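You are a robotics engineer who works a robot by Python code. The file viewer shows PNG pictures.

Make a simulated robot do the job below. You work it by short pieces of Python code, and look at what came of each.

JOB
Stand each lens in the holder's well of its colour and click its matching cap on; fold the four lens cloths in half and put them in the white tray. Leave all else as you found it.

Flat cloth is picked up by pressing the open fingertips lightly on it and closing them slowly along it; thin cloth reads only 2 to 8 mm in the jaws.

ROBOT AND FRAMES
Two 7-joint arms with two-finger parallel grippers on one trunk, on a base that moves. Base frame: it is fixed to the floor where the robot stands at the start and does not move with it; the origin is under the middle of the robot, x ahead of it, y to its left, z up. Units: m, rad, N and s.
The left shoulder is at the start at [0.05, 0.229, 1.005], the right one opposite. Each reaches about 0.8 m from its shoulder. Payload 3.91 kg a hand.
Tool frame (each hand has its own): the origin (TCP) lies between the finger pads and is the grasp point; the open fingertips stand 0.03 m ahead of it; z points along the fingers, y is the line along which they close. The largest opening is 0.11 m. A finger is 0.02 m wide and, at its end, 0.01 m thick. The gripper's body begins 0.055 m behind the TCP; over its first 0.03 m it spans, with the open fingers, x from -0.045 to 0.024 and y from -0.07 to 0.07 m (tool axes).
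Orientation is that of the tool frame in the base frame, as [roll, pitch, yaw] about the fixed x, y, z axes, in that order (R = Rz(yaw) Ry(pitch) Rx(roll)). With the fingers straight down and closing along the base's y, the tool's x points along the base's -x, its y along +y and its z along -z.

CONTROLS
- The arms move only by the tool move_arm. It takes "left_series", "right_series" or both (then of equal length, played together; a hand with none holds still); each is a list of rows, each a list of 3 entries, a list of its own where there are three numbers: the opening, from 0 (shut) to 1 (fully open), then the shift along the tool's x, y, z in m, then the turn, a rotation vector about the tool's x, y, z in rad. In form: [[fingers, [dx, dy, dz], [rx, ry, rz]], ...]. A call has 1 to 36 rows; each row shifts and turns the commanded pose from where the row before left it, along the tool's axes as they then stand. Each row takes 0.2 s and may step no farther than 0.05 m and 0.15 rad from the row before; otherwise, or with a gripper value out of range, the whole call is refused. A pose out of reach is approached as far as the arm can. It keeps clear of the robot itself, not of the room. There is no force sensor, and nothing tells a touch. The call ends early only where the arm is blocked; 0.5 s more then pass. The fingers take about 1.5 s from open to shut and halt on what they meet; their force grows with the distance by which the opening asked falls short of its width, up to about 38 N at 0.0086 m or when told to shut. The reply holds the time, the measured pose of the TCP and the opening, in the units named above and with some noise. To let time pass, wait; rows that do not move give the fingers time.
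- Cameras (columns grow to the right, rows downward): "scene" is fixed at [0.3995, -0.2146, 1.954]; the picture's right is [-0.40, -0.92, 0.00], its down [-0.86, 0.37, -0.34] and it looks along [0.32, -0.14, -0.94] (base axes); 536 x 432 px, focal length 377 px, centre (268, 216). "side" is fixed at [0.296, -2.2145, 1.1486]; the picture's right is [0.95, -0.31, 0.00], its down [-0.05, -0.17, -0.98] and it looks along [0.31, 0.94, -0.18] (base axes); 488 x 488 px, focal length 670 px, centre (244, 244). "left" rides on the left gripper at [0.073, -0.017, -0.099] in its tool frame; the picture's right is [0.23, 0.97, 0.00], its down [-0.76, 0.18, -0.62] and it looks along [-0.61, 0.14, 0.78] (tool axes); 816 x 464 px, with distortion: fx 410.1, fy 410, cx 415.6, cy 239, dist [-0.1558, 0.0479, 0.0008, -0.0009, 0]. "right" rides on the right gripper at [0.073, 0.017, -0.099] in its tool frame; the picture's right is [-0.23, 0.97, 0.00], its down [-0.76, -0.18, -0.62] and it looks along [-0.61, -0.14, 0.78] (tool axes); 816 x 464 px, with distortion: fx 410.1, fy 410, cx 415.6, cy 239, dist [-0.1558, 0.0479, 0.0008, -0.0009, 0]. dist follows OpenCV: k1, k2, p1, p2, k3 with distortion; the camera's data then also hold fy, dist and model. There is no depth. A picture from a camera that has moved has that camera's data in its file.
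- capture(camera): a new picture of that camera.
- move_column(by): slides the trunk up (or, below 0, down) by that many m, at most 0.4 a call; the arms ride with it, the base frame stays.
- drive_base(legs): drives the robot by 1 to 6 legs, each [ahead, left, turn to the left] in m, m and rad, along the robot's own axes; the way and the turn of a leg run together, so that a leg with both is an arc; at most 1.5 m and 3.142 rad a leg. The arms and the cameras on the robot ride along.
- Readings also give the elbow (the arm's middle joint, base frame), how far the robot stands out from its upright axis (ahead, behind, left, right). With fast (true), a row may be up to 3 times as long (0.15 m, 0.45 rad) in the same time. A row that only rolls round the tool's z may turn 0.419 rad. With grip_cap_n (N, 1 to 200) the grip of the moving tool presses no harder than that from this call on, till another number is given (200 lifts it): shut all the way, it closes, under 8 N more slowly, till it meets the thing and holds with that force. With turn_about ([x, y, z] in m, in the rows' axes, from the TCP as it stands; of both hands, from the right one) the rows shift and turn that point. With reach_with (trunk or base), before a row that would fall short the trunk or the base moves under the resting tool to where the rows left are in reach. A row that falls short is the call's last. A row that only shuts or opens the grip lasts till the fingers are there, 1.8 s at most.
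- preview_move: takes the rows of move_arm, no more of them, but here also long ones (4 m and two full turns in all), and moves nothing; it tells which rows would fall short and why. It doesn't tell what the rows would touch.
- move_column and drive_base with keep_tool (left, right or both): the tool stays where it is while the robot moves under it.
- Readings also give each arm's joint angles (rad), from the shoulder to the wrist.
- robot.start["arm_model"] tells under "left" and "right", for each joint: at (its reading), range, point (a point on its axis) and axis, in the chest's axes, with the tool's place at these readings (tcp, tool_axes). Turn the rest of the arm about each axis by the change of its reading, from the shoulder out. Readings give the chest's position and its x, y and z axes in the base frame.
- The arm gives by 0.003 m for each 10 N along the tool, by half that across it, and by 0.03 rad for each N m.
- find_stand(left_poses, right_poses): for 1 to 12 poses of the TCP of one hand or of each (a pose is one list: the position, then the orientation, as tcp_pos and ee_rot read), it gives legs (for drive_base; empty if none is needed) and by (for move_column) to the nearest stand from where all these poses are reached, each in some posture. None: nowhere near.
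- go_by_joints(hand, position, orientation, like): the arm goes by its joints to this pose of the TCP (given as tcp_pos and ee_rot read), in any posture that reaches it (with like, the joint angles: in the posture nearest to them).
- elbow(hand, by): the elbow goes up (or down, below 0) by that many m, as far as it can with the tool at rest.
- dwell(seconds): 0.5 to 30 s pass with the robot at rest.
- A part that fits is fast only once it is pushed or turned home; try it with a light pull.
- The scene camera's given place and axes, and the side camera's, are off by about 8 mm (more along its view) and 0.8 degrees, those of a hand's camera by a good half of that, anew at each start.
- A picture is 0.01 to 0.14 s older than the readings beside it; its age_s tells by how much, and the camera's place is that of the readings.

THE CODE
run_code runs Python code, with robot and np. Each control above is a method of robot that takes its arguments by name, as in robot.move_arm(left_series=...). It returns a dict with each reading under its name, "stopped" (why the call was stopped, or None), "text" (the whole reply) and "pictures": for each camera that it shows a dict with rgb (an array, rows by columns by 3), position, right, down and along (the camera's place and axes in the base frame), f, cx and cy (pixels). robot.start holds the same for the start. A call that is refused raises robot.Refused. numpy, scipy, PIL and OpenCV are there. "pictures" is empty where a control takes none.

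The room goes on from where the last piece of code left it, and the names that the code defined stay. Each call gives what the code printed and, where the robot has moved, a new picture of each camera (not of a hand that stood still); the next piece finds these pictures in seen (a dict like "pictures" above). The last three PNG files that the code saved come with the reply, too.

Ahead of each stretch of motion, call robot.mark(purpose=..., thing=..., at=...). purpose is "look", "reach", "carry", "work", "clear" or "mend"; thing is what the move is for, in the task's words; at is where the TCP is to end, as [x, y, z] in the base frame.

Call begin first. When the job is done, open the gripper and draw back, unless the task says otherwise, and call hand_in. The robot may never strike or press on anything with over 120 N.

Request:
begin()

```text
The code runs in /workdir/runs/start0.
clock: 0.0
left_tcp_pos: [0.4236, 0.2193, 0.9216]
left_ee_rot: [3.14, 0.003, -3.141]
left_grip_width: 0.11
left_joint angles: [1.424, 0.824, -1.028, 1.897, 1.611, -2.014, 1.054]
left_elbow: [0.2722, 0.4451, 0.9829]
right_tcp_pos: [0.2622, -0.3874, 0.9113]
right_ee_rot: [-3.14, 0.0, 3.131]
right_grip_width: 0.11
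right_joint angles: [0.909, 1.855, -0.623, 2.316, -1.237, 1.672, -2.569]
right_elbow: [0.0, -0.53, 1.064]
trunk travel left (down, up): [-0.225, 0.278]
robot x, y, heading: [-0.0021, 0.0011, -0.0]
stands out: [0.47, 0.3, 0.52, 0.6]
chest position: [0.0001, -0.0, 1.0051]
chest axes: [[1.0, 0.0, 0.0], [0.0, 1.0, 0.0], [0.0, 0.0, 1.0]]
at 0 s; pictures: scene, right, left, side
```

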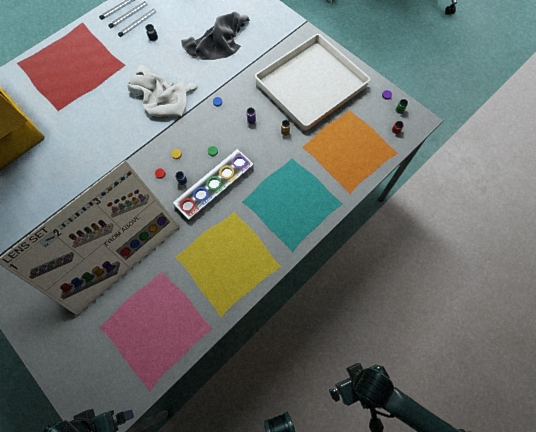

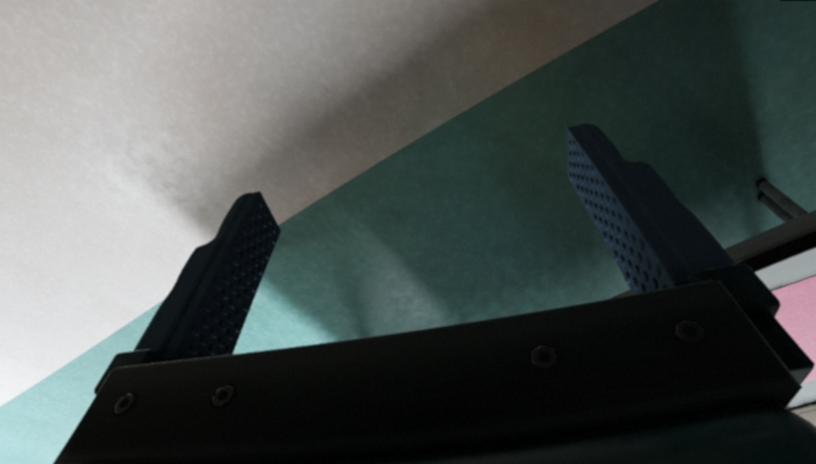

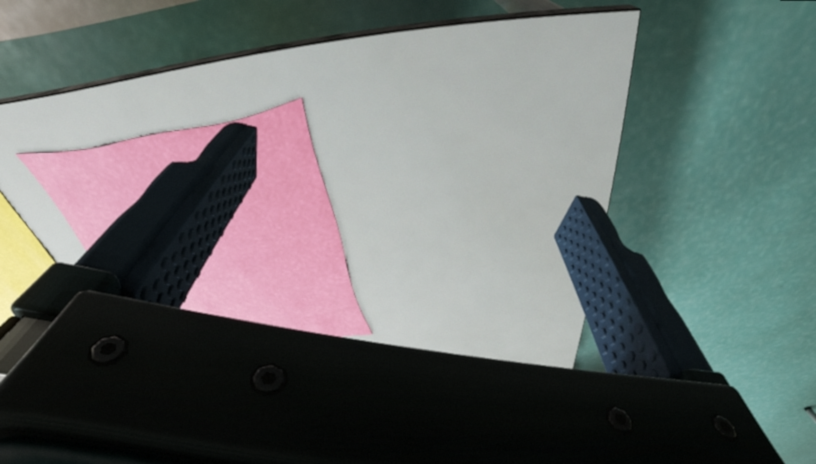

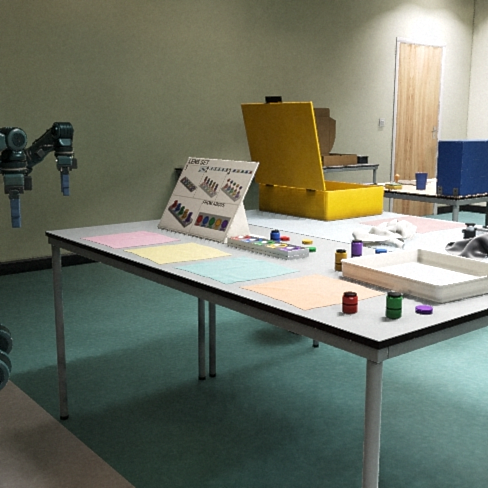

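```python
import cv2, os, json
from PIL import Image
S=robot.start
print(S.keys())
for k,v in S.items():
    if k not in('pictures',): print(k, v)
for c,p in S['pictures'].items():
    print(c,{k:v for k,v in p.items() if k!='rgb'})
def save(name,img,box=None,s=1):
    im=Image.fromarray(np.asarray(img).astype(np.uint8))
    if box: im=im.crop(box)
    if s!=1: im=im.resize((int(im.width*s),int(im.height*s)),Image.BICUBIC)
    im.save(name)
save('a.png',S['pictures']['scene']['rgb'],(0,130,270,340),5)
save('b.png',S['pictures']['scene']['rgb'],(140,10,450,240),4.5)
save('c.png',S['pictures']['side']['rgb'],(140,140,488,350),4.5)
```

```text
dict_keys(['stopped', 'text', 'clock', 'left_tcp_pos', 'left_ee_rot', 'left_grip_width', 'left_joint angles', 'left_elbow', 'right_tcp_pos', 'right_ee_rot', 'right_grip_width', 'right_joint angles', 'right_elbow', 'trunk travel left (down, up)', 'robot x, y, heading', 'stands out', 'chest position', 'chest axes', 'pictures', 'arm_model'])
stopped None
text clock: 0.0
left_tcp_pos: [0.4236, 0.2193, 0.9216]
left_ee_rot: [3.14, 0.003, -3.141]
left_grip_width: 0.11
left_joint angles: [1.424, 0.824, -1.028, 1.897, 1.611, -2.014, 1.054]
left_elbow: [0.2722, 0.4451, 0.9829]
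right_tcp_pos: [0.2622, -0.3874, 0.9113]
right_ee_rot: [-3.14, 0.0, 3.131]
right_grip_width: 0.11
right_joint angles: [0.909, 1.855, -0.623, 2.316, -1.237, 1.672, -2.569]
right_elbow: [0.0, -0.53, 1.064]
trunk travel left (down, up): [-0.225, 0.278]
robot x, y, heading: [-0.0021, 0.0011, -0.0]
stands out: [0.47, 0.3, 0.52, 0.6]
chest position: [0.0001, -0.0, 1.0051]
chest axes: [[1.0, 0.0, 0.0], [0.0, 1.0, 0.0], [0.0, 0.0, 1.0]]
clock 0.0
left_tcp_pos [0.4236, 0.2193, 0.9216]
left_ee_rot [3.14, 0.003, -3.141]
left_grip_width 0.11
left_joint angles [1.424, 0.824, -1.028, 1.897, 1.611, -2.014, 1.054]
left_elbow [0.2722, 0.4451, 0.9829]
right_tcp_pos [0.2622, -0.3874, 0.9113]
right_ee_rot [-3.14, 0.0, 3.131]
right_grip_width 0.11
right_joint angles [0.909, 1.855, -0.623, 2.316, -1.237, 1.672, -2.569]
right_elbow [0.0, -0.53, 1.064]
trunk travel left (down, up) [-0.225, 0.278]
robot x, y, heading [-0.0021, 0.0011, -0.0]
stands out [0.47, 0.3, 0.52, 0.6]
chest position [0.0001, -0.0, 1.0051]
chest axes [[1.0, 0.0, 0.0], [0.0, 1.0, 0.0], [0.0, 0.0, 1.0]]
arm_model {'left': {'at': [1.42384, 0.82345, -1.0287, 1.89735, 1.61024, -2.01359, 1.05366], 'range': [[-1.15192, 2.96706], [-0.40143, 2.56563], [-2.56563, 2.56563], [0.03491, 2.51327], [-2.86234, 2.86234], [-2.00713, 2.00713], [-3.00197, 3.00197]], 'point': [[0.05, 0.1646, 0.0], [0.05, 0.229, 0.0], [0.1125, 0.2972, -0.0093], [0.2724, 0.4447, -0.0225], [0.3323, 0.3794, 0.0194], [0.4229, 0.2189, 0.1068], [0.4231, 0.219, 0.0518]], 'axis': [[0.0, -1.0, 0.0], [0.1464, 0.0, 0.9892], [-0.6724, -0.7335, 0.0995], [0.249, -0.3507, -0.9028], [-0.4445, 0.7868, -0.4282], [-0.8696, -0.4937, -0.0044], [-0.0037, -0.0023, 1.0]], 'slides': [False, False, False, False, False, False, False], 'tcp': [0.4236, 0.2193, -0.0832], 'tool_axes': [[-1.0,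 0.0008, -0.0037], [0.0008, 1.0, 0.0023], [0.0037, 0.0023, -1.0]]}, 'right': {'at': [0.90949, 1.85528, -0.62343, 2.31658, -1.23674, 1.67237, -2.5686], 'range': [[-1.15192, 2.96706], [-0.40143, 2.56563], [-2.56563, 2.56563], [0.03491, 2.51327], [-2.86234, 2.86234], [-2.00713, 2.00713], [-3.00197, 3.00197]], 'point': [[0.05, -0.1646, 0.0], [0.05, -0.229, 0.0], [0.0294, -0.3183, 0.016], [0.0002, -0.5298, 0.0594], [0.0905, -0.4952, 0.0756], [0.2621, -0.3869, 0.0962], [0.2621, -0.387, 0.0412]], 'axis': [[0.0, -1.0, 0.0], [-0.6142, 0.0, -0.7891], [-0.2215, -0.9598, 0.1724], [-0.2563, 0.2278, 0.9394], [0.8414, 0.5308, 0.1008], [-0.5334, 0.8458, -0.0017], [0.0004, -0.0017, -1.0]], 'slides': [False, False, False, False, False, False, False], 'tcp': [0.2622, -0.3872, -0.0938], 'tool_axes': [[-0.9999, 0.0103, -0.0005], [0.0103, 0.9999, -0.0017], [0.0004, -0.0017, -1.0]]}}
scene {'position': array([ 0.3995, -0.2146,  1.954 ]), 'right': array([-0.3967, -0.9179,  0.    ]), 'down': array([-0.8616,  0.3724, -0.3449]), 'along': array([ 0.3166, -0.1368, -0.9386]), 'f': 377.2, 'cx': 268.0, 'cy': 216.0, 'age_s': 0.032}
right {'position': array([ 0.1899, -0.369 ,  1.0084]), 'right': array([ 0.237 ,  0.9716, -0.0038]), 'down': array([ 0.7599, -0.1829,  0.6239]), 'along': array([ 0.6054, -0.1507, -0.7815]), 'f': 410.1, 'cx': 415.6, 'cy': 239.0, 'fy': 410.0, 'dist': array([-0.1558,  0.0479,  0.0008, -0.0009,  0.    ]), 'model': 'radial', 'age_s': 0.037}
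left {'position': array([0.3499, 0.2024, 1.02  ]), 'right': array([-2.264e-01,  9.740e-01, -5.000e-04]), 'down': array([0.7597, 0.177 , 0.6257]), 'along': array([ 0.6095,  0.1413, -0.7801]), 'f': 410.1, 'cx': 415.6, 'cy': 239.0, 'fy': 410.0, 'dist': array([-0.1558,  0.0479,  0.0008, -0.0009,  0.    ]), 'model': 'radial', 'age_s': 0.032}
side {'position': array([ 0.296 , -2.2145,  1.1486]), 'right': array([ 0.9506, -0.3104,  0.    ]), 'down': array([-0.0547, -0.1676, -0.9843]), 'along': array([ 0.3055,  0.9357, -0.1763]), 'f': 670.4, 'cx': 244.0, 'cy': 244.0, 'age_s': 0.032}
at 0 s; pictures: a.png, b.png, c.png
```

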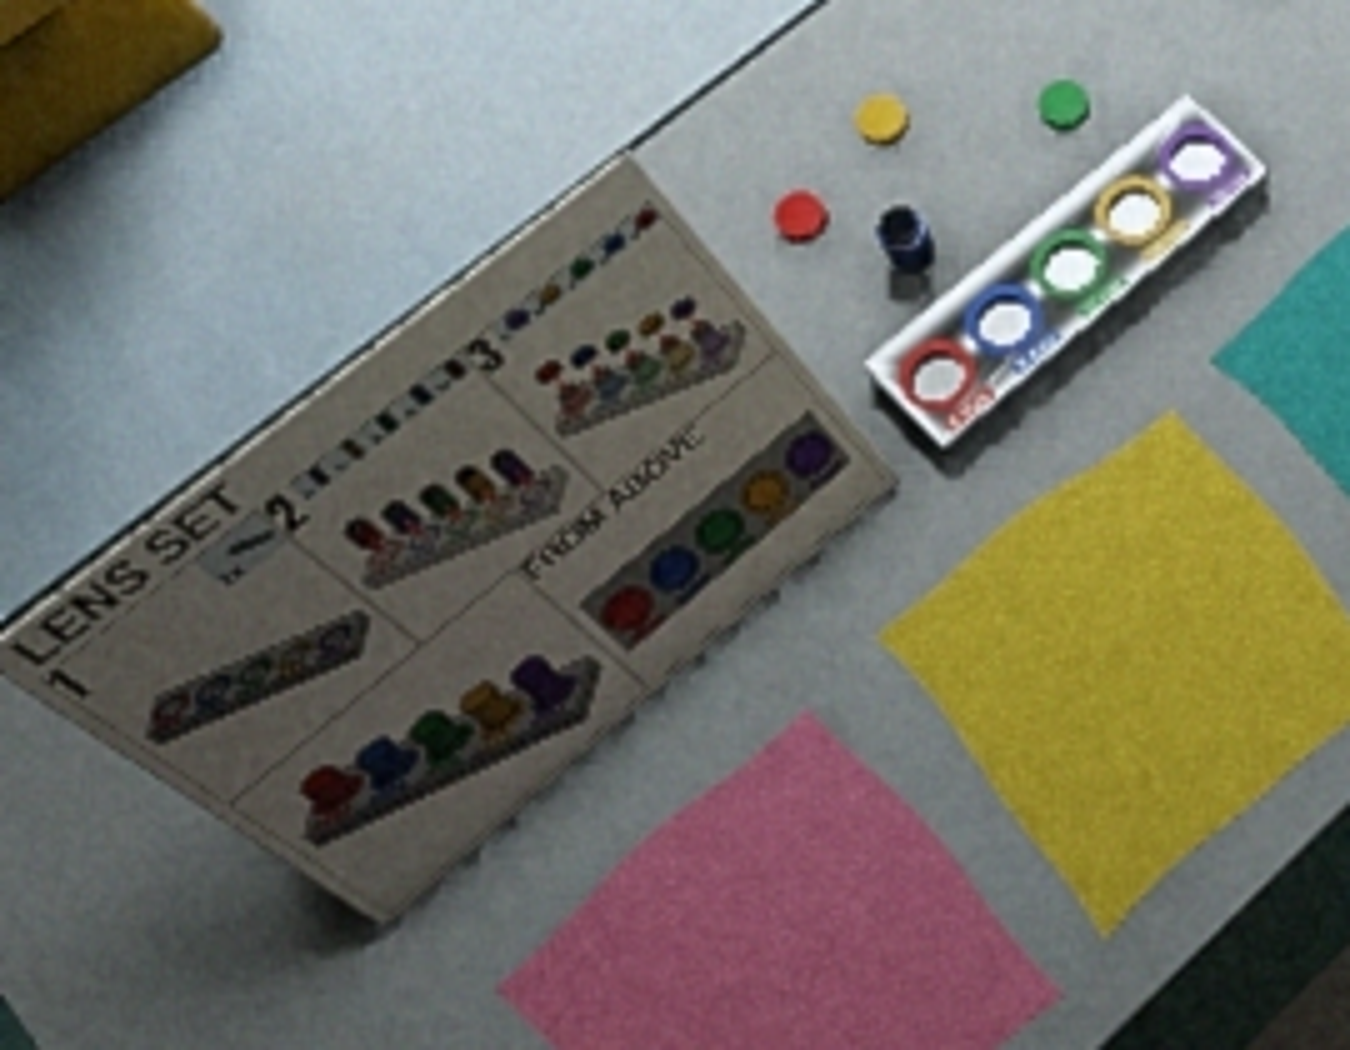

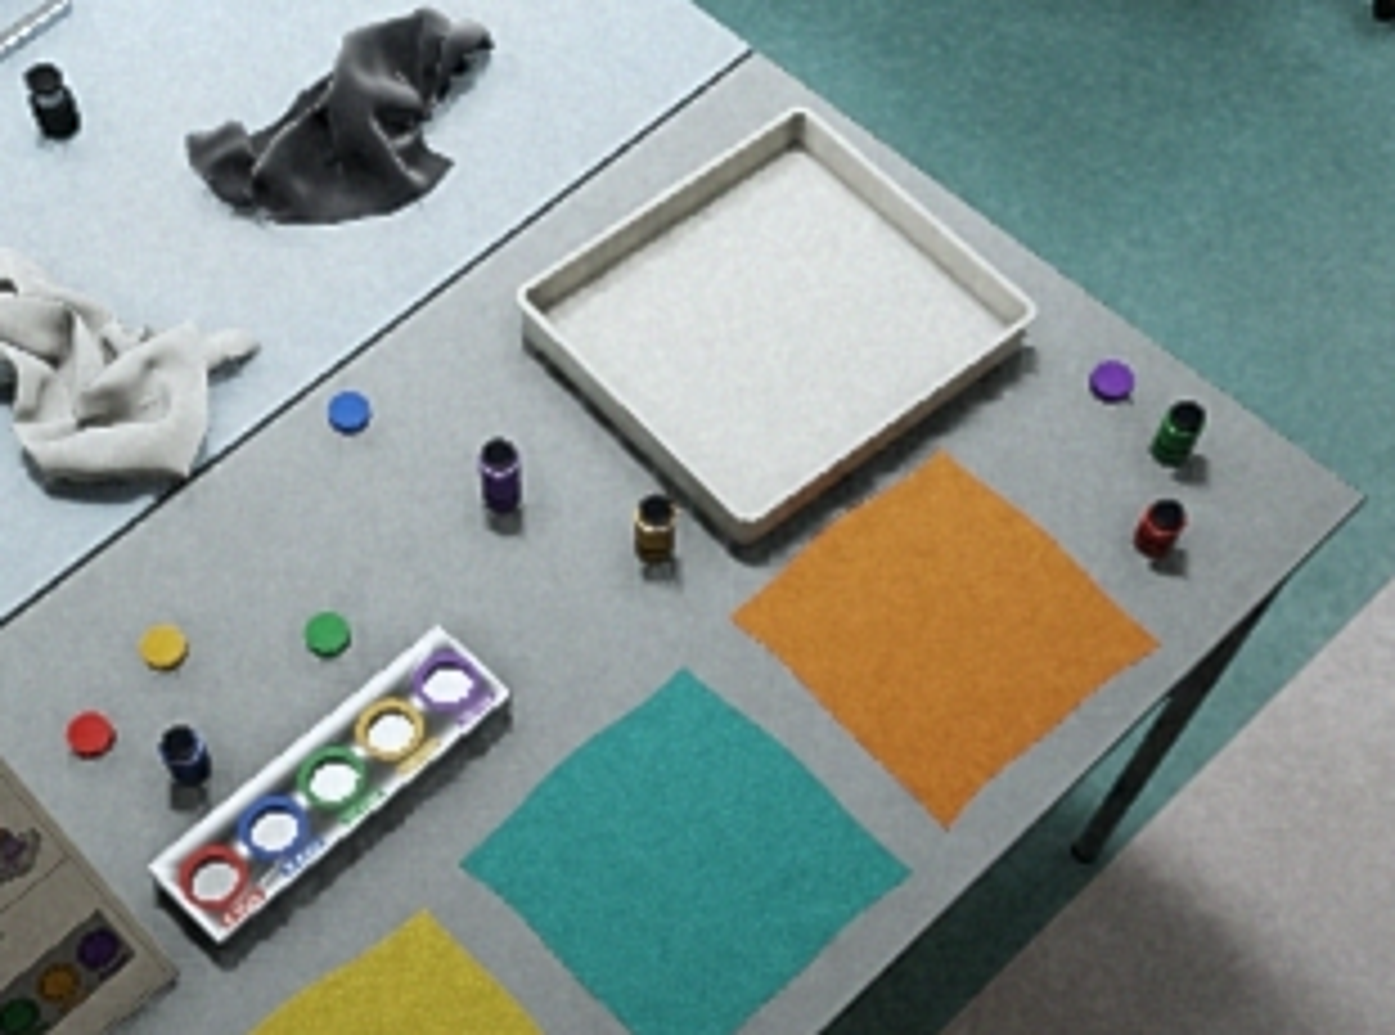

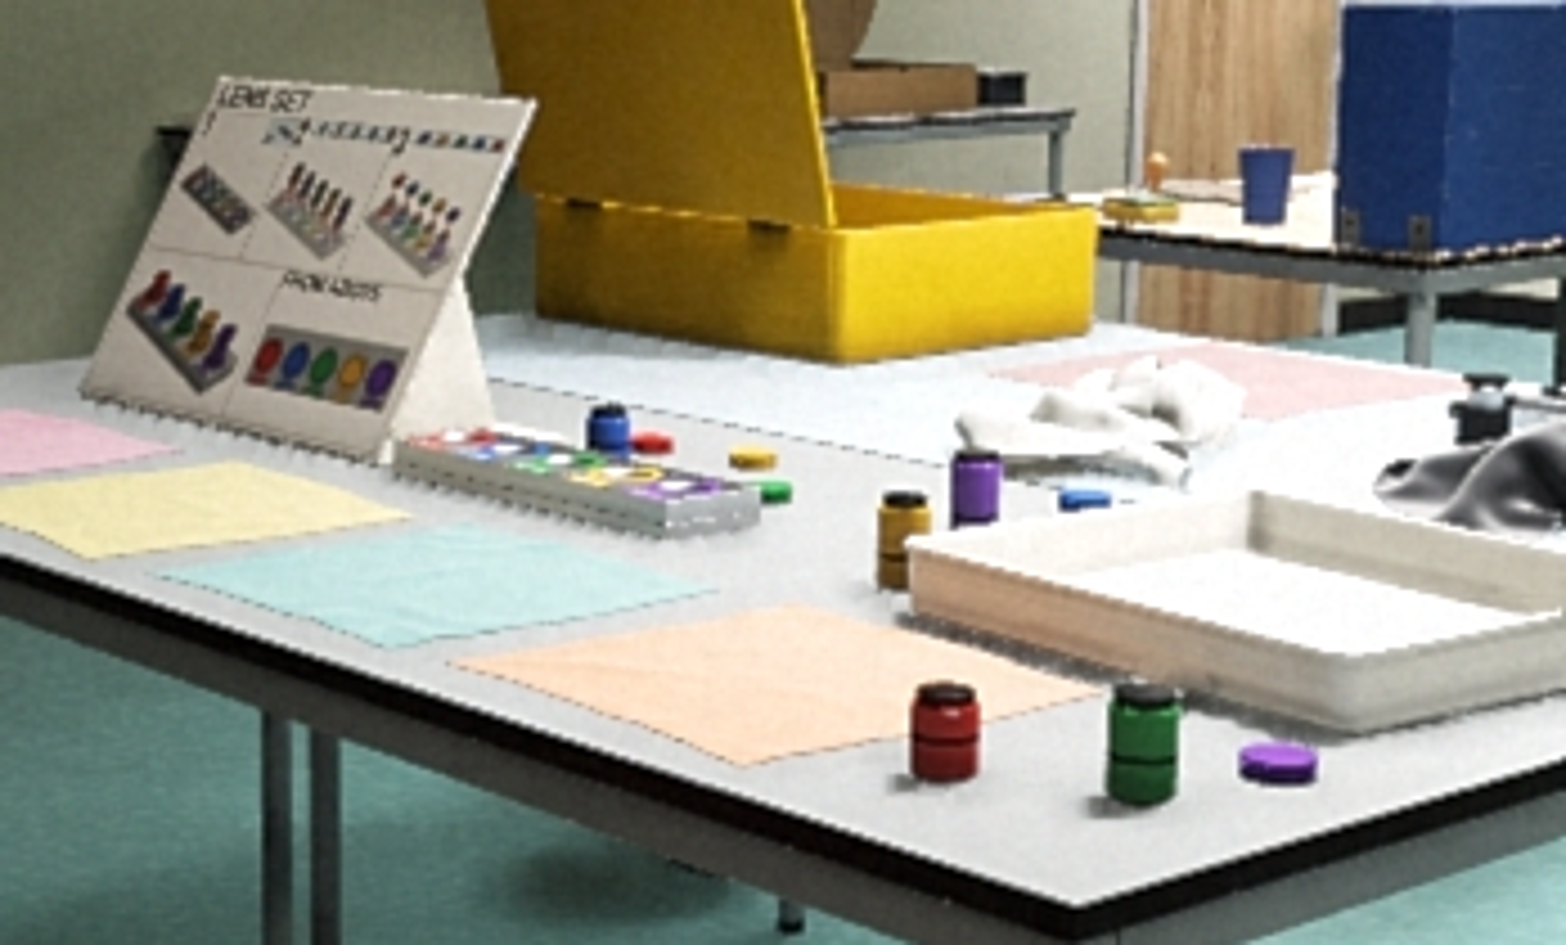

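```python
from scipy.spatial.transform import Rotation as Rot
np.set_printoptions(precision=4,suppress=True,linewidth=160)
def cap(c,n=1):
    ims=[]
    for i in range(n):
        r=robot.capture(camera=c); p=r['pictures'][c]; ims.append(p['rgb'].astype(np.float32))
    p=dict(p); p['rgb']=np.mean(ims,0); p['reading']={k:v for k,v in r.items() if k not in('pictures','text')}
    return p
def ray(p,u,v):
    if 'dist' in p:
        K=np.array([[p['f'],0,p['cx']],[0,p['fy'],p['cy']],[0,0,1.]])
        x,y=cv2.undistortPointsIter(np.array([[[u,v]]],float),K,np.array(p['dist'],float),None,None,(3,100,1e-9))[0,0]
    else:
        x,y=(u-p['cx'])/p['f'],(v-p['cy'])/p['f']
    d=np.array(p['along'])+x*np.array(p['right'])+y*np.array(p['down'])
    return np.array(p['position'],float),d/np.linalg.norm(d)
def onz(p,u,v,z):
    o,d=ray(p,u,v); return o+d*(z-o[2])/d[2]
def proj(p,X):
    X=np.atleast_2d(X)-p['position']
    z=X@p['along']; x=X@p['right']/z; y=X@p['down']/z
    if 'dist' in p:
        k1,k2,p1,p2,k3=p['dist']; r2=x*x+y*y; s=1+k1*r2+k2*r2*r2+k3*r2**3
        x,y=x*s+2*p1*x*y+p2*(r2+2*x*x), y*s+p1*(r2+2*y*y)+2*p2*x*y
    return np.squeeze(np.stack([p['cx']+p['f']*x,p['cy']+p.get('fy',p['f'])*y],1))
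def tri(*obs):
    A=np.zeros((3,3));b=np.zeros(3);rs=[]
    for p,u,v in obs:
        o,d=ray(p,u,v);M=np.eye(3)-np.outer(d,d);A+=M;b+=M@o;rs.append((o,M))
    X=np.linalg.solve(A,b)
    return X,[round(float(np.linalg.norm(M@(X-o))),4) for o,M in rs]
def zoom(name,img,box,s,step=10,gain=1.0,gamma=1.0):
    im=np.clip(255*(np.clip(np.asarray(img,float)*gain,0,255)/255)**gamma,0,255).astype(np.uint8)
    x0,y0,x1,y1=box
    c=cv2.resize(im[y0:y1,x0:x1],None,fx=s,fy=s,interpolation=cv2.INTER_CUBIC)
    if step:
        for x in range((x0//step+1)*step,x1,step):
            X=int((x-x0+.5)*s); cv2.line(c,(X,0),(X,8),(255,255,0),1); cv2.putText(c,str(x),(X-12,20),0,0.4,(255,255,0),1)
        for y in range((y0//step+1)*step,y1,step):
            Y=int((y-y0+.5)*s); cv2.line(c,(0,Y),(8,Y),(255,255,0),1); cv2.putText(c,str(y),(10,Y+4),0,0.4,(255,255,0),1)
    Image.fromarray(c).save(name)
sc0=cap('scene',8); sd0=cap('side',8)
print(sc0['reading']['clock'],sd0['reading']['clock'])
zoom('a.png',sc0['rgb'],(0,150,190,330),7,gamma=0.7)
zoom('b.png',sc0['rgb'],(140,80,310,230),8)
zoom('c.png',sd0['rgb'],(300,220,488,360),8)
```

```text
Traceback (most recent call last):
  File "code2", line 44, in <module>
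    print(sc0['reading']['clock'],sd0['reading']['clock'])
          ~~~~~~~~~~~~~~^^^^^^^^^
KeyError: 'clock'
at 0 s; pictures: none, as the robot has not moved
```

```python
print(sc0['reading'])
zoom('a.png',sc0['rgb'],(0,150,190,330),7,gamma=0.7)
zoom('b.png',sc0['rgb'],(140,80,310,230),8)
zoom('c.png',sd0['rgb'],(300,220,488,360),8)
```

```text
{'stopped': None, 'taken': ''}
at 0 s; pictures: a.png, b.png, c.png
```

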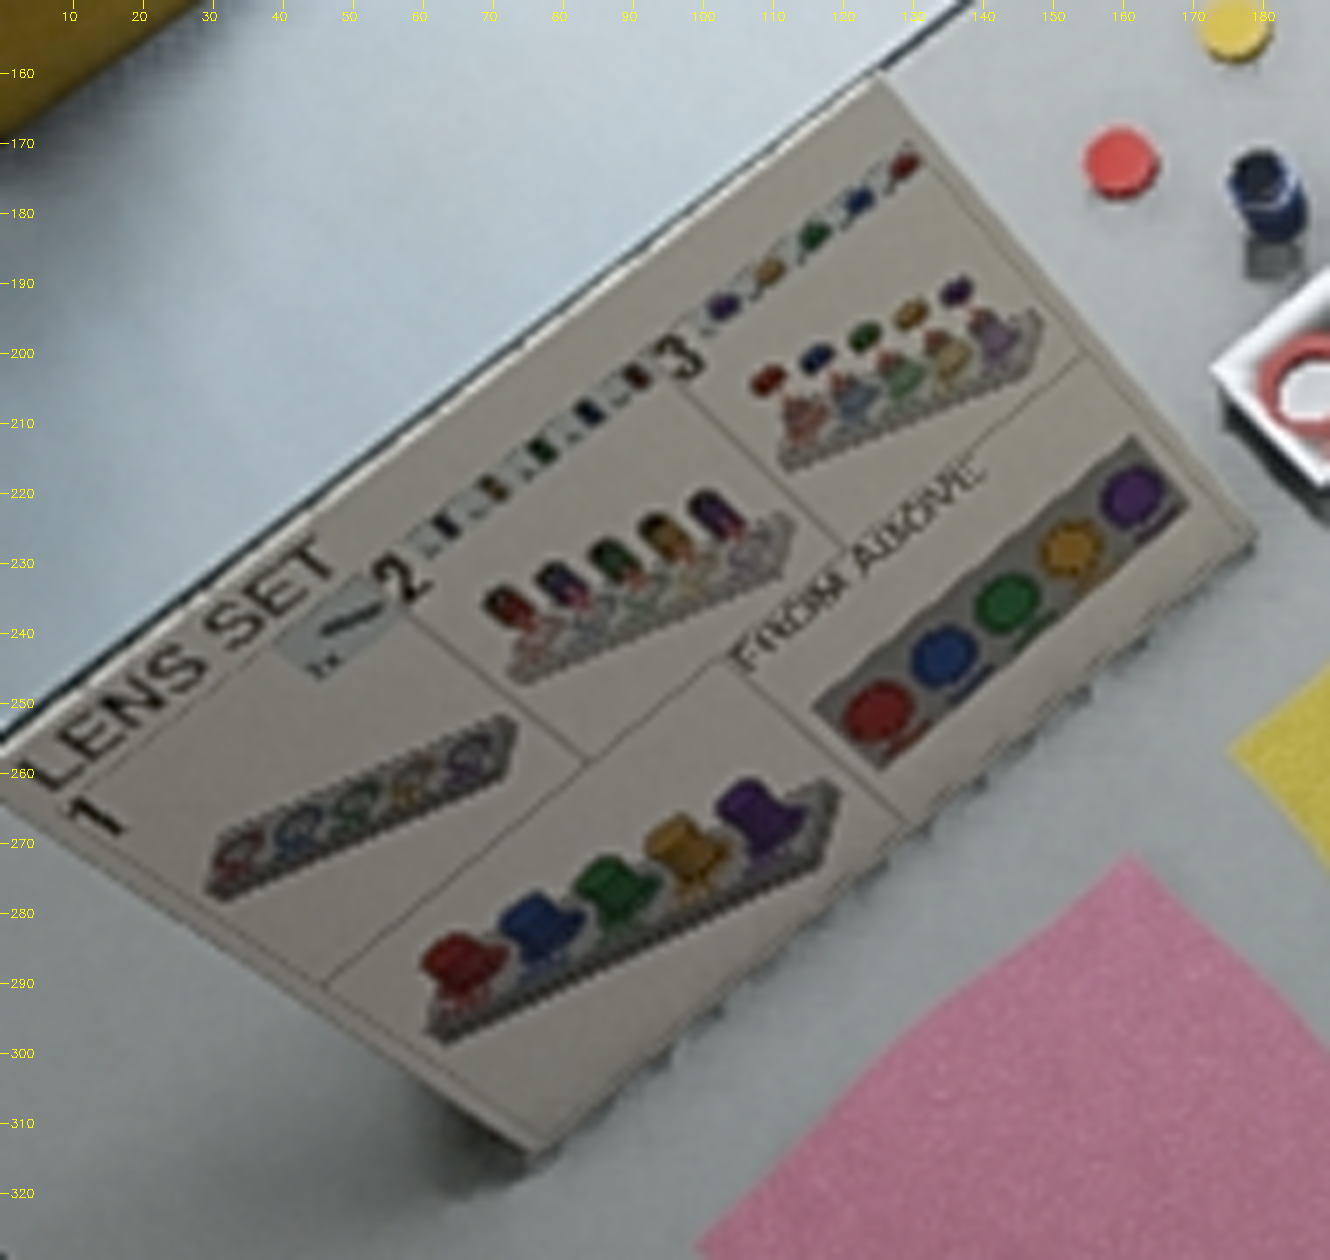

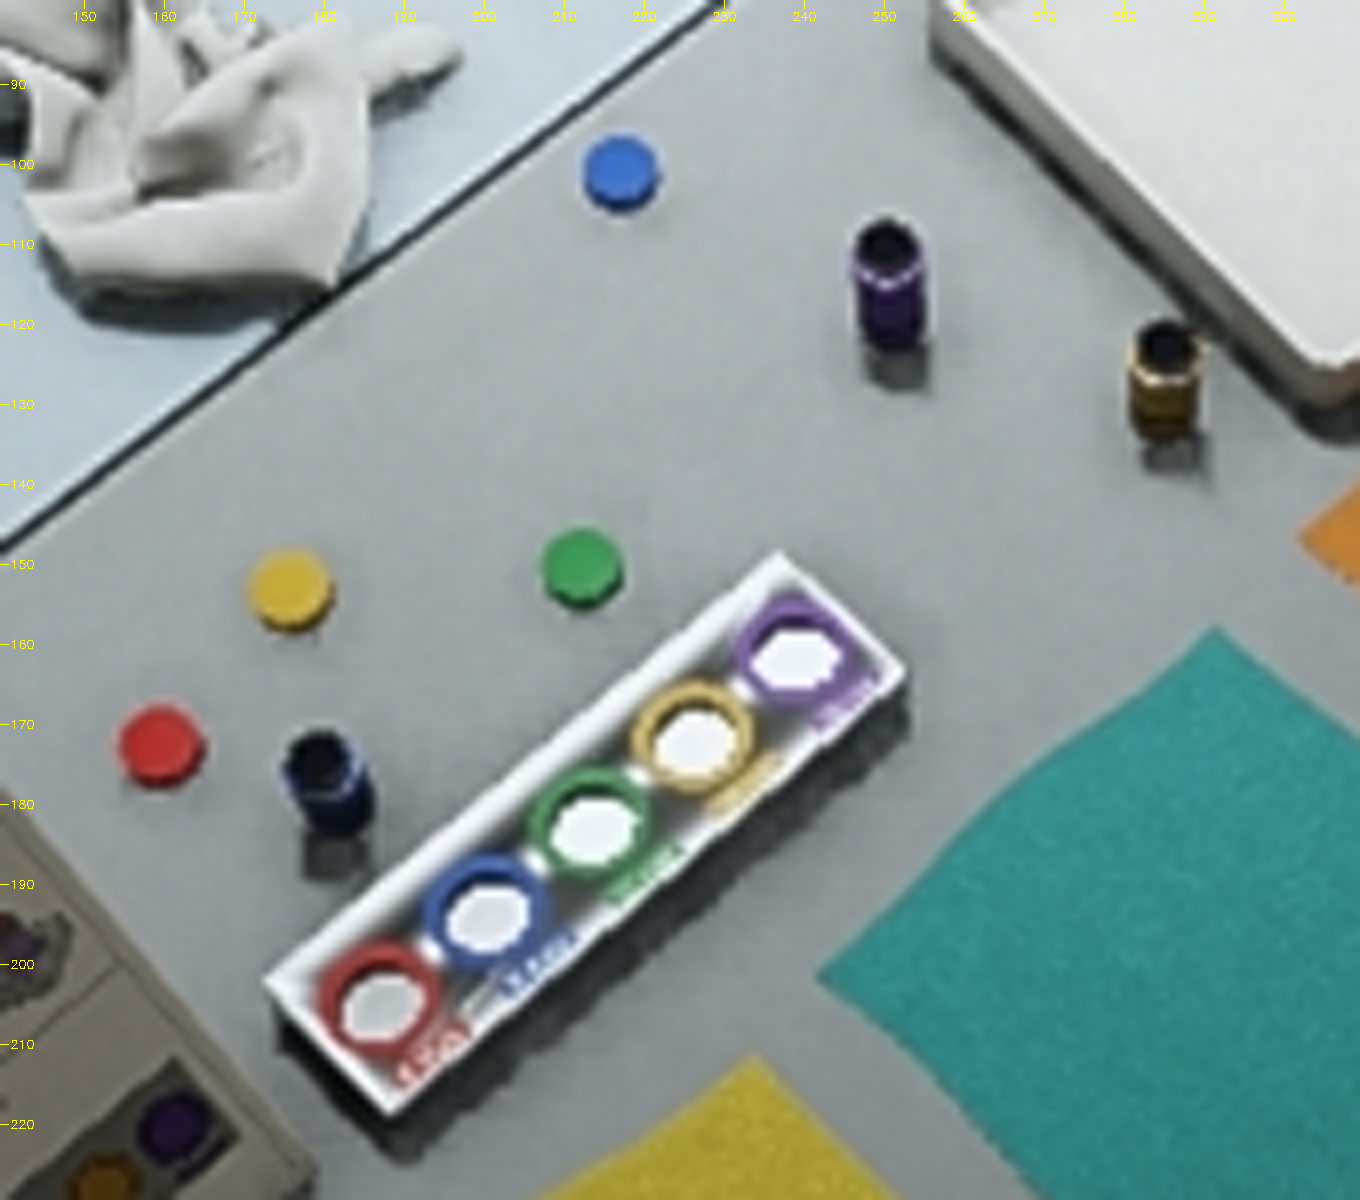

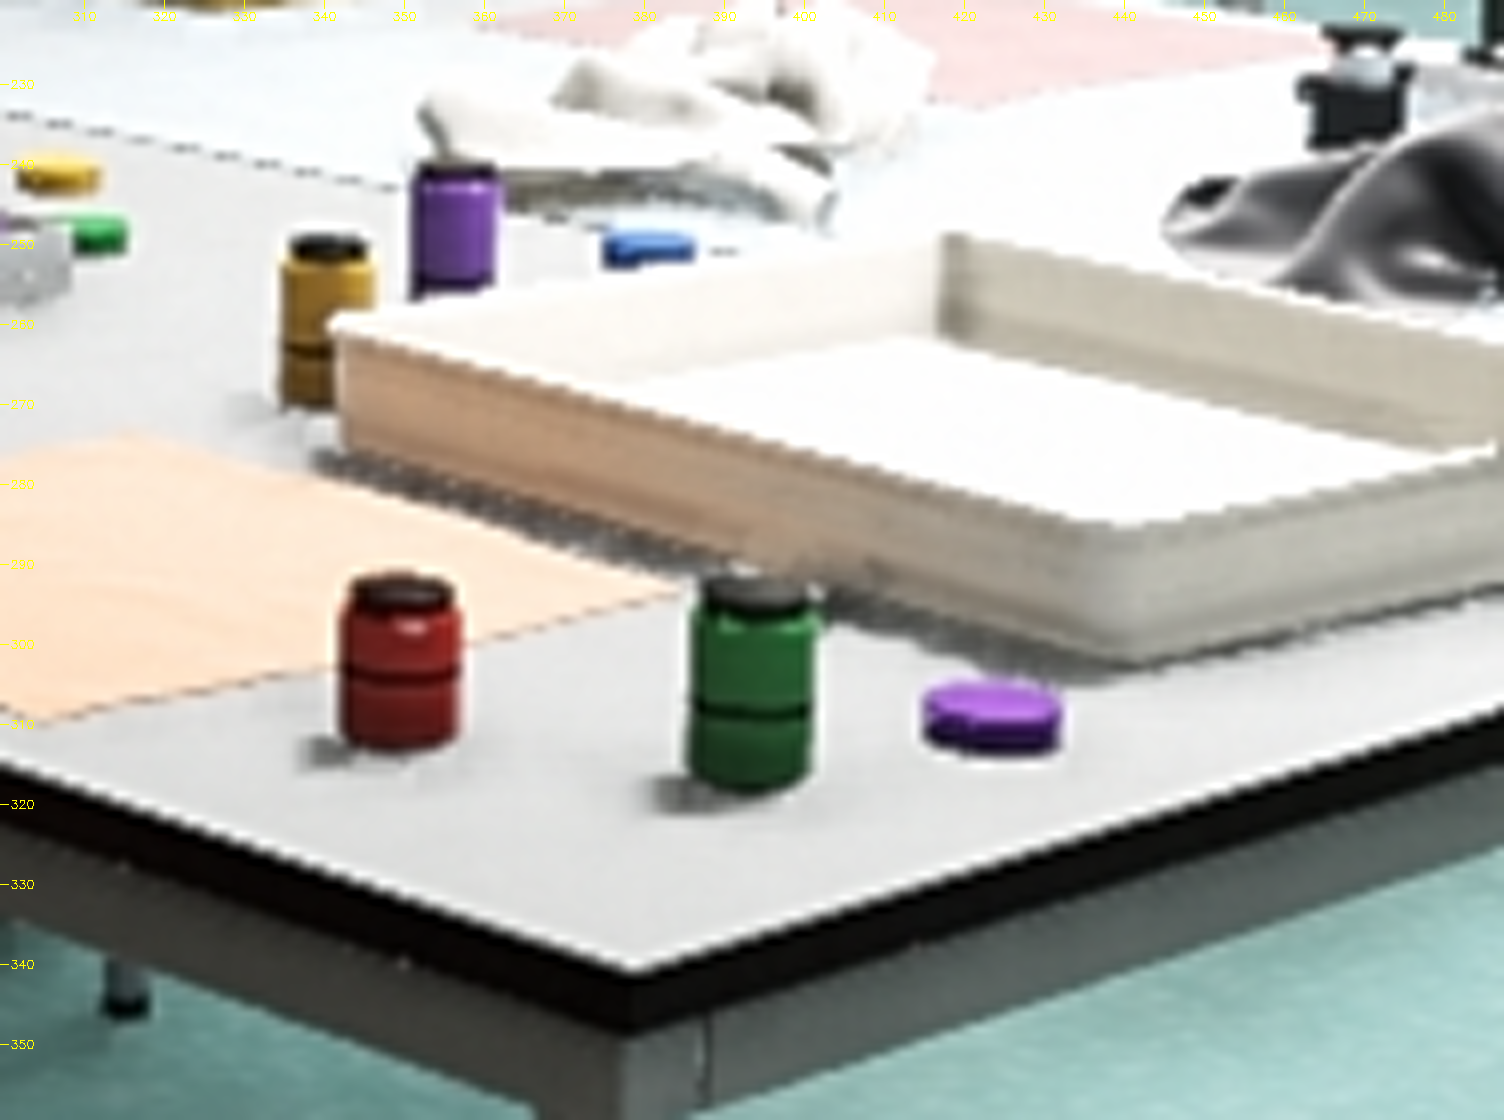

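```python
zoom('a.png',sc0['rgb'],(240,20,450,210),6)
zoom('b.png',sc0['rgb'],(80,190,320,420),5)
zoom('c.png',sd0['rgb'],(40,200,320,320),5.5,gamma=1.6)
```

```text
at 0 s; pictures: a.png, b.png, c.png
```

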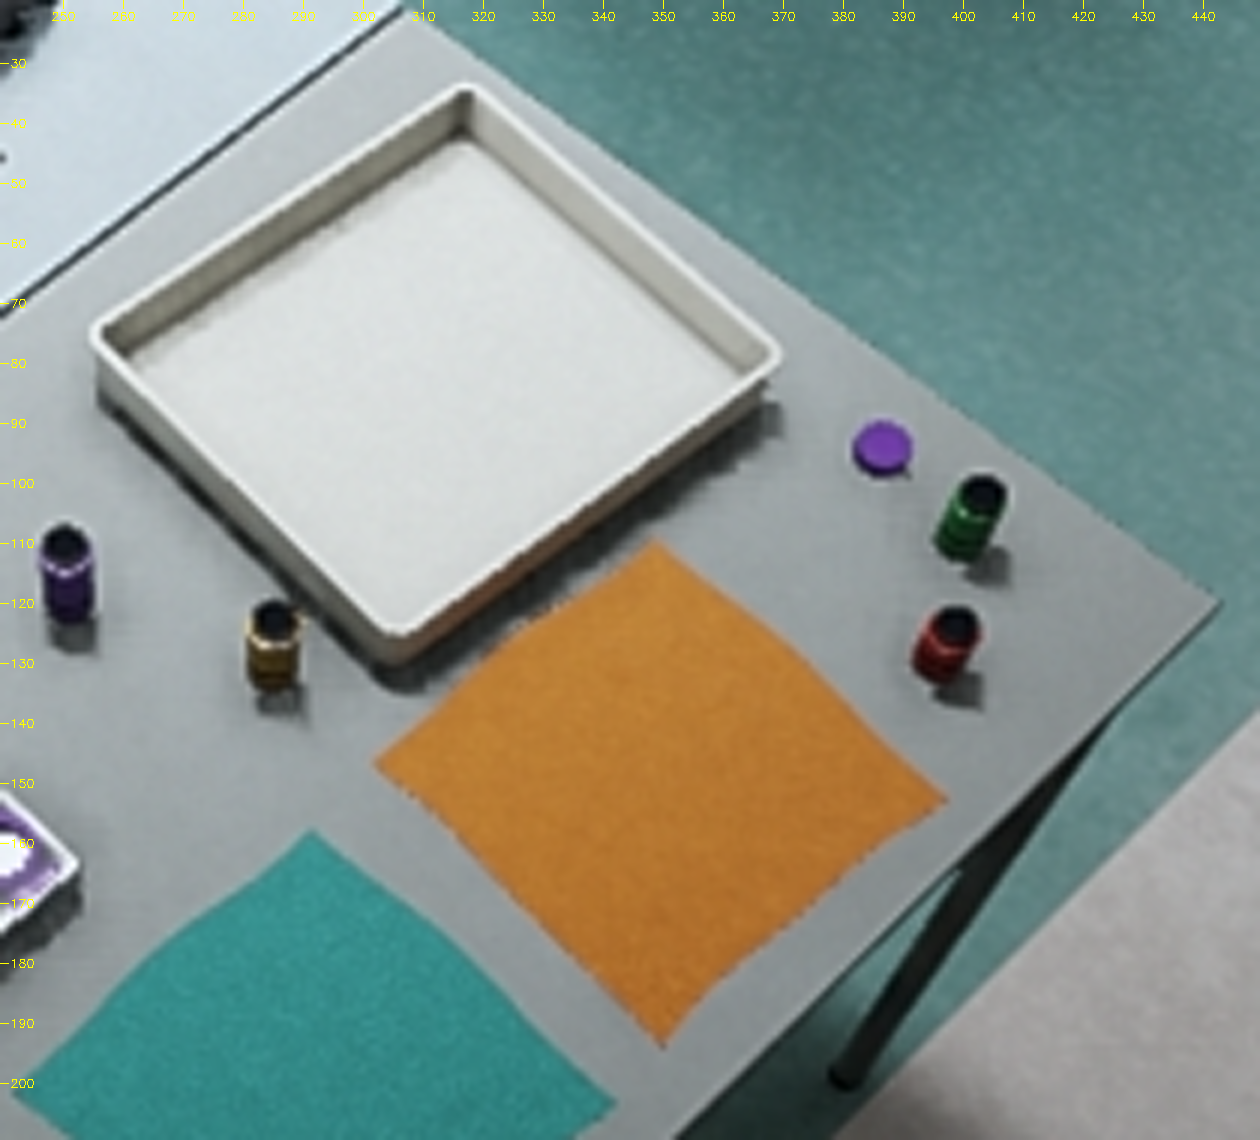

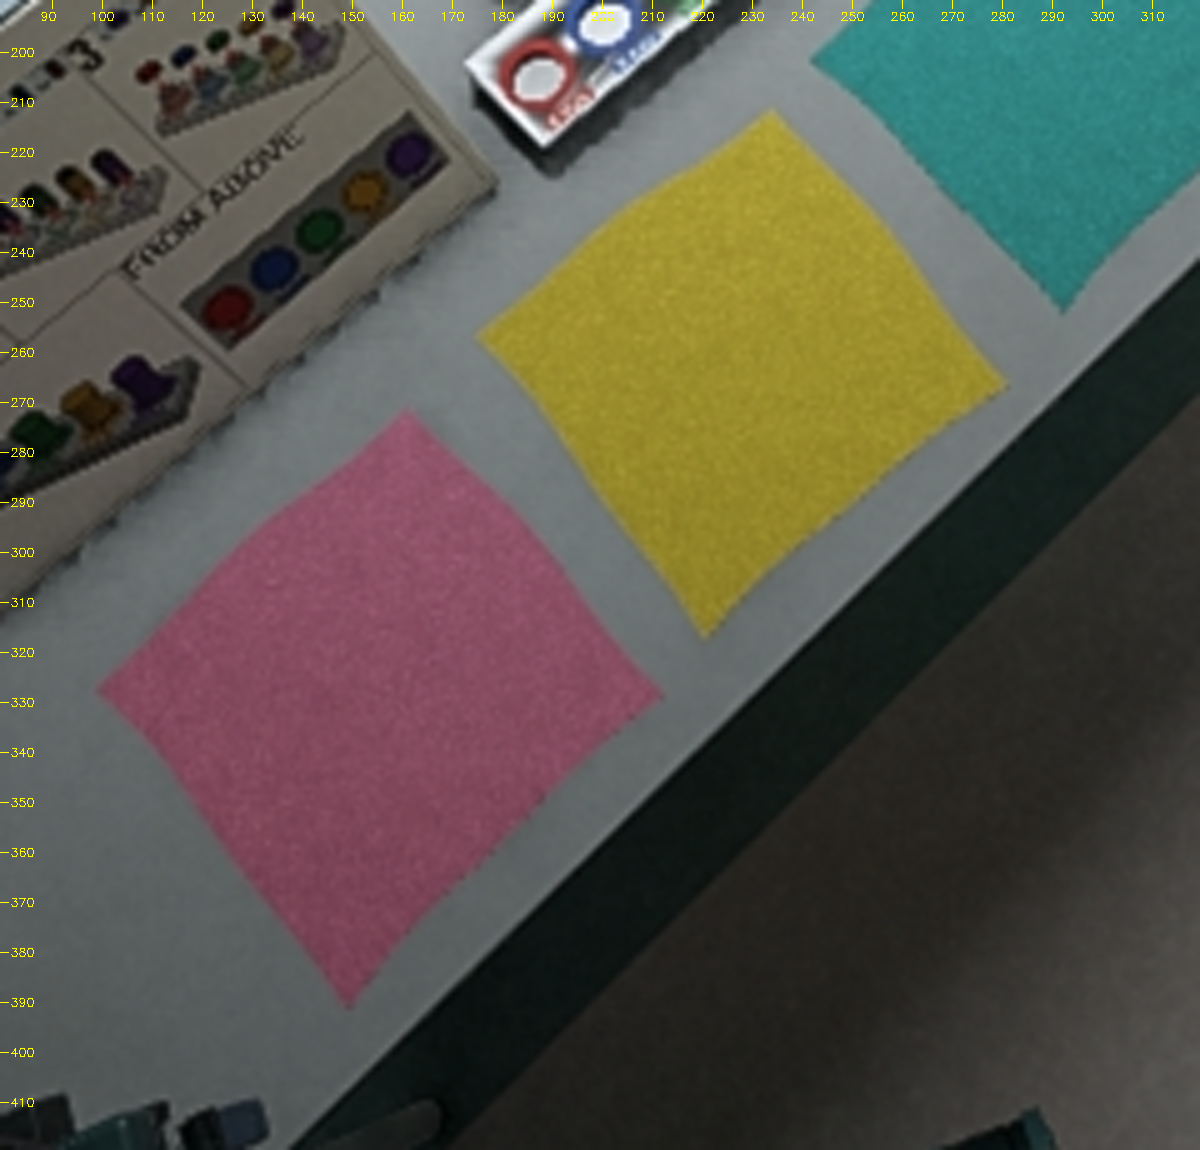

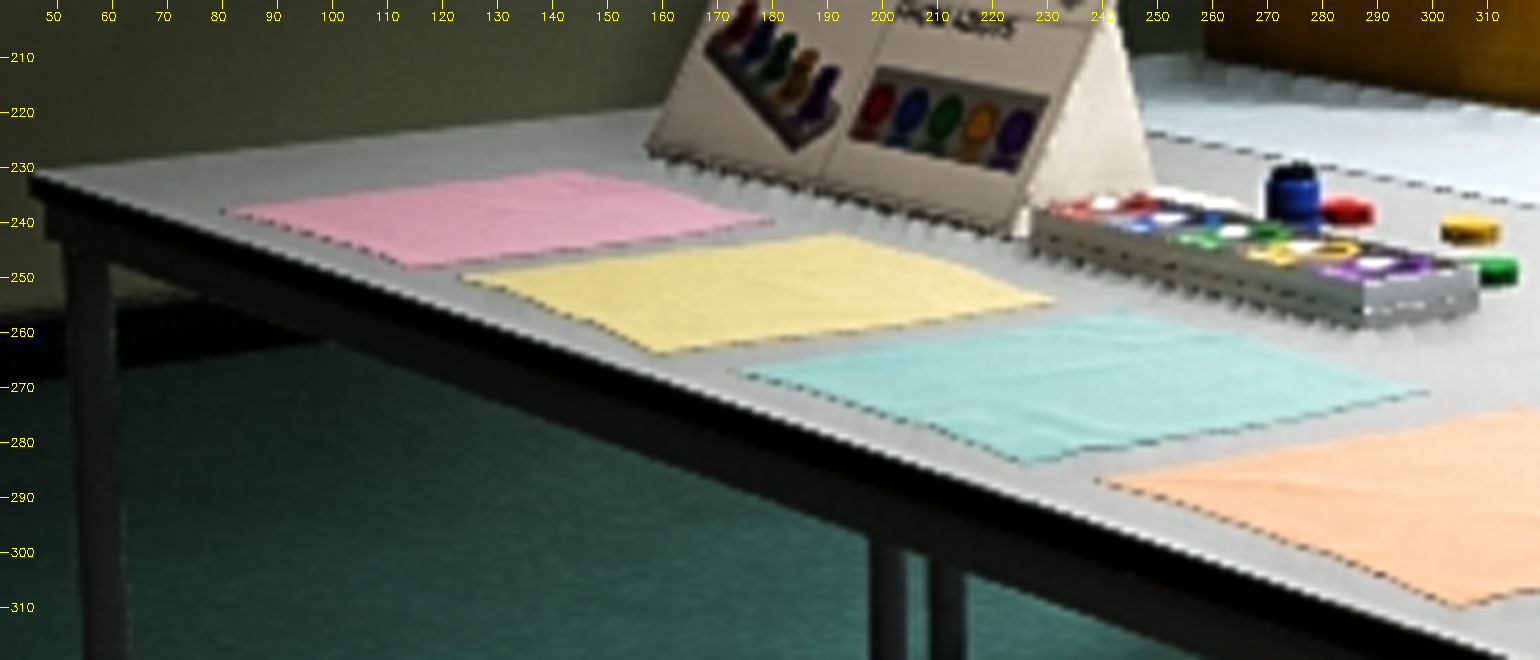

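```python
from scipy.optimize import least_squares
lf0=cap('left',4); rt0=cap('right',4)
P={ 'tabR':dict(scene=(443.2,119.8),side=(378.9,341)),
 'tabL':dict(side=(45,230.8),left=(639,11)),
 'pkNL':dict(scene=(149.3,391.7),side=(79.5,237.9),left=(302,97)),
 'pkNR':dict(scene=(212.5,328.7),side=(114.4,248.2),left=(17,153)),
 'pkFR':dict(scene=(160.7,270.9),side=(180.6,239.7)),
 'pkFL':dict(scene=(98.7,327.5),side=(143.1,230.4),left=(373,334)),
 'yeNL':dict(scene=(220.5,317.3),side=(122.4,249.9)),
 'yeNR':dict(scene=(280.7,266.5),side=(159.5,263.9)),
 'yeFR':dict(scene=(233.7,211.1),side=(231.9,254.2)),
 'yeFL':dict(scene=(174.5,256.7),side=(191.5,241.9)),
 'teNL':dict(scene=(292.1,252.5),side=(171.9,267)),
 'teNR':dict(scene=(342.3,203.3),side=(226.4,283.7)),
 'teFR':dict(scene=(291.3,157.5),side=(299.9,270.8)),
 'teFL':dict(scene=(241.2,201.5),side=(244,255.7)),
 'orNL':dict(scene=(350.2,194.3),side=(238.4,287)),
 'orNR':dict(scene=(397.5,152.7),side=(305,309.9)),
 'orFR':dict(scene=(348.7,109.2),side=(384.5,293.9)),
 'orFL':dict(scene=(301.5,146.5),side=(316.4,273.3))}
C0=dict(scene=sc0,side=sd0,left=lf0)
for k,o in P.items():
    print(k,*tri(*[(C0[c],*uv) for c,uv in o.items()]))
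def adj(p,d):
    q=dict(p); R=Rot.from_rotvec(d[3:]).as_matrix()
    q['position']=np.array(p['position'])+d[:3]
    for k in('right','down','along'): q[k]=R@np.array(p[k])
    return q
names=list(P)
def res(x):
    cams={c:adj(C0[c],x[6*i:6*i+6]) for i,c in enumerate(C0)}
    r=[]
    for i,c in enumerate(C0):
        s=0.55 if c=='left' else 1
        r+=list(x[6*i:6*i+3]/(0.006*s))+list(x[6*i+3:6*i+6]/(0.009*s))
    z=x[18]
    for j,k in enumerate(names):
        X=np.r_[x[19+2*j:21+2*j],z+(0 if k.startswith('tab') else 0.001)]
        for c,uv in P[k].items(): r+=list((proj(cams[c],X)-uv)/(1.0 if c!='scene' else 0.5))
    return np.array(r)
x0=np.r_[np.zeros(18),0.75,np.concatenate([tri(*[(C0[c],*uv) for c,uv in P[k].items()])[0][:2] for k in names])]
sol=least_squares(res,x0); x=sol.x
cov=np.linalg.inv(sol.jac.T@sol.jac)
print(x[:18].reshape(3,6),x[18],np.sqrt(cov[18,18]),np.sqrt(np.mean(sol.fun**2)))
W={k:x[19+2*j:21+2*j] for j,k in enumerate(names)}
for k in W: print(k,W[k])
DSC,DSD=x[:6].copy(),x[6:12].copy(); ZT=x[18]
sc=adj(sc0,DSC); sd=adj(sd0,DSD)
```

```text
tabR [ 0.9037 -1.1513  0.7474] [0.0047, 0.0047]
tabL [0.3541 0.3403 0.7598] [0.0023, 0.0023]
pkNL [0.4548 0.1449 0.7567] [0.0125, 0.0108, 0.005]
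pkNR [ 0.546  -0.0847  0.7531] [0.0114, 0.0111, 0.0051]
pkFR [0.7797 0.0003 0.7562] [0.0115, 0.0115]
pkFL [0.6886 0.2323 0.7566] [0.0129, 0.0138, 0.0038]
yeNL [ 0.5661 -0.1241  0.7573] [0.0097, 0.0097]
yeNR [ 0.6383 -0.3598  0.7539] [0.0097, 0.0097]
yeFR [ 0.8764 -0.2914  0.7539] [0.0089, 0.0089]
yeFL [ 0.8055 -0.0554  0.7566] [0.0105, 0.0105]
teNL [ 0.6644 -0.4129  0.7541] [0.0082, 0.0082]
teNR [ 0.7543 -0.6451  0.7521] [0.0079, 0.0079]
teFR [ 0.9884 -0.5599  0.7497] [0.009, 0.009]
teFL [ 0.9012 -0.3287  0.7537] [0.0109, 0.0109]
orNL [ 0.7732 -0.6859  0.7517] [0.0075, 0.0075]
orNR [ 0.8507 -0.9213  0.7497] [0.0067, 0.0067]
orFR [ 1.0882 -0.8471  0.748 ] [0.006, 0.006]
orFL [ 1.0139 -0.6125  0.752 ] [0.0091, 0.0091]
[[ 0.0032  0.0006  0.0011  0.0031 -0.0071 -0.007 ]
 [-0.0013  0.0005  0.0025 -0.0062 -0.0009  0.0027]
 [-0.0006 -0.0003 -0.0011 -0.0026  0.0023  0.0025]] 0.7459024597705904 0.003577074036170037 0.29204146651303425
tabR [ 0.9055 -1.1499]
tabL [0.3503 0.346 ]
pkNL [0.4579 0.1474]
pkNR [ 0.5483 -0.084 ]
pkFR [0.7854 0.0058]
pkFL [0.6947 0.2366]
yeNL [ 0.5704 -0.119 ]
yeNR [ 0.6415 -0.3568]
yeFR [ 0.8819 -0.2888]
yeFL [ 0.8118 -0.0504]
teNL [ 0.6683 -0.4104]
teNR [ 0.7573 -0.6434]
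teFR [ 0.9917 -0.5583]
teFL [ 0.9056 -0.3262]
orNL [ 0.7762 -0.6844]
orNR [ 0.853  -0.9199]
orFR [ 1.0909 -0.8463]
orFL [ 1.0178 -0.6115]
at 0 s; pictures: none, as the robot has not moved
```

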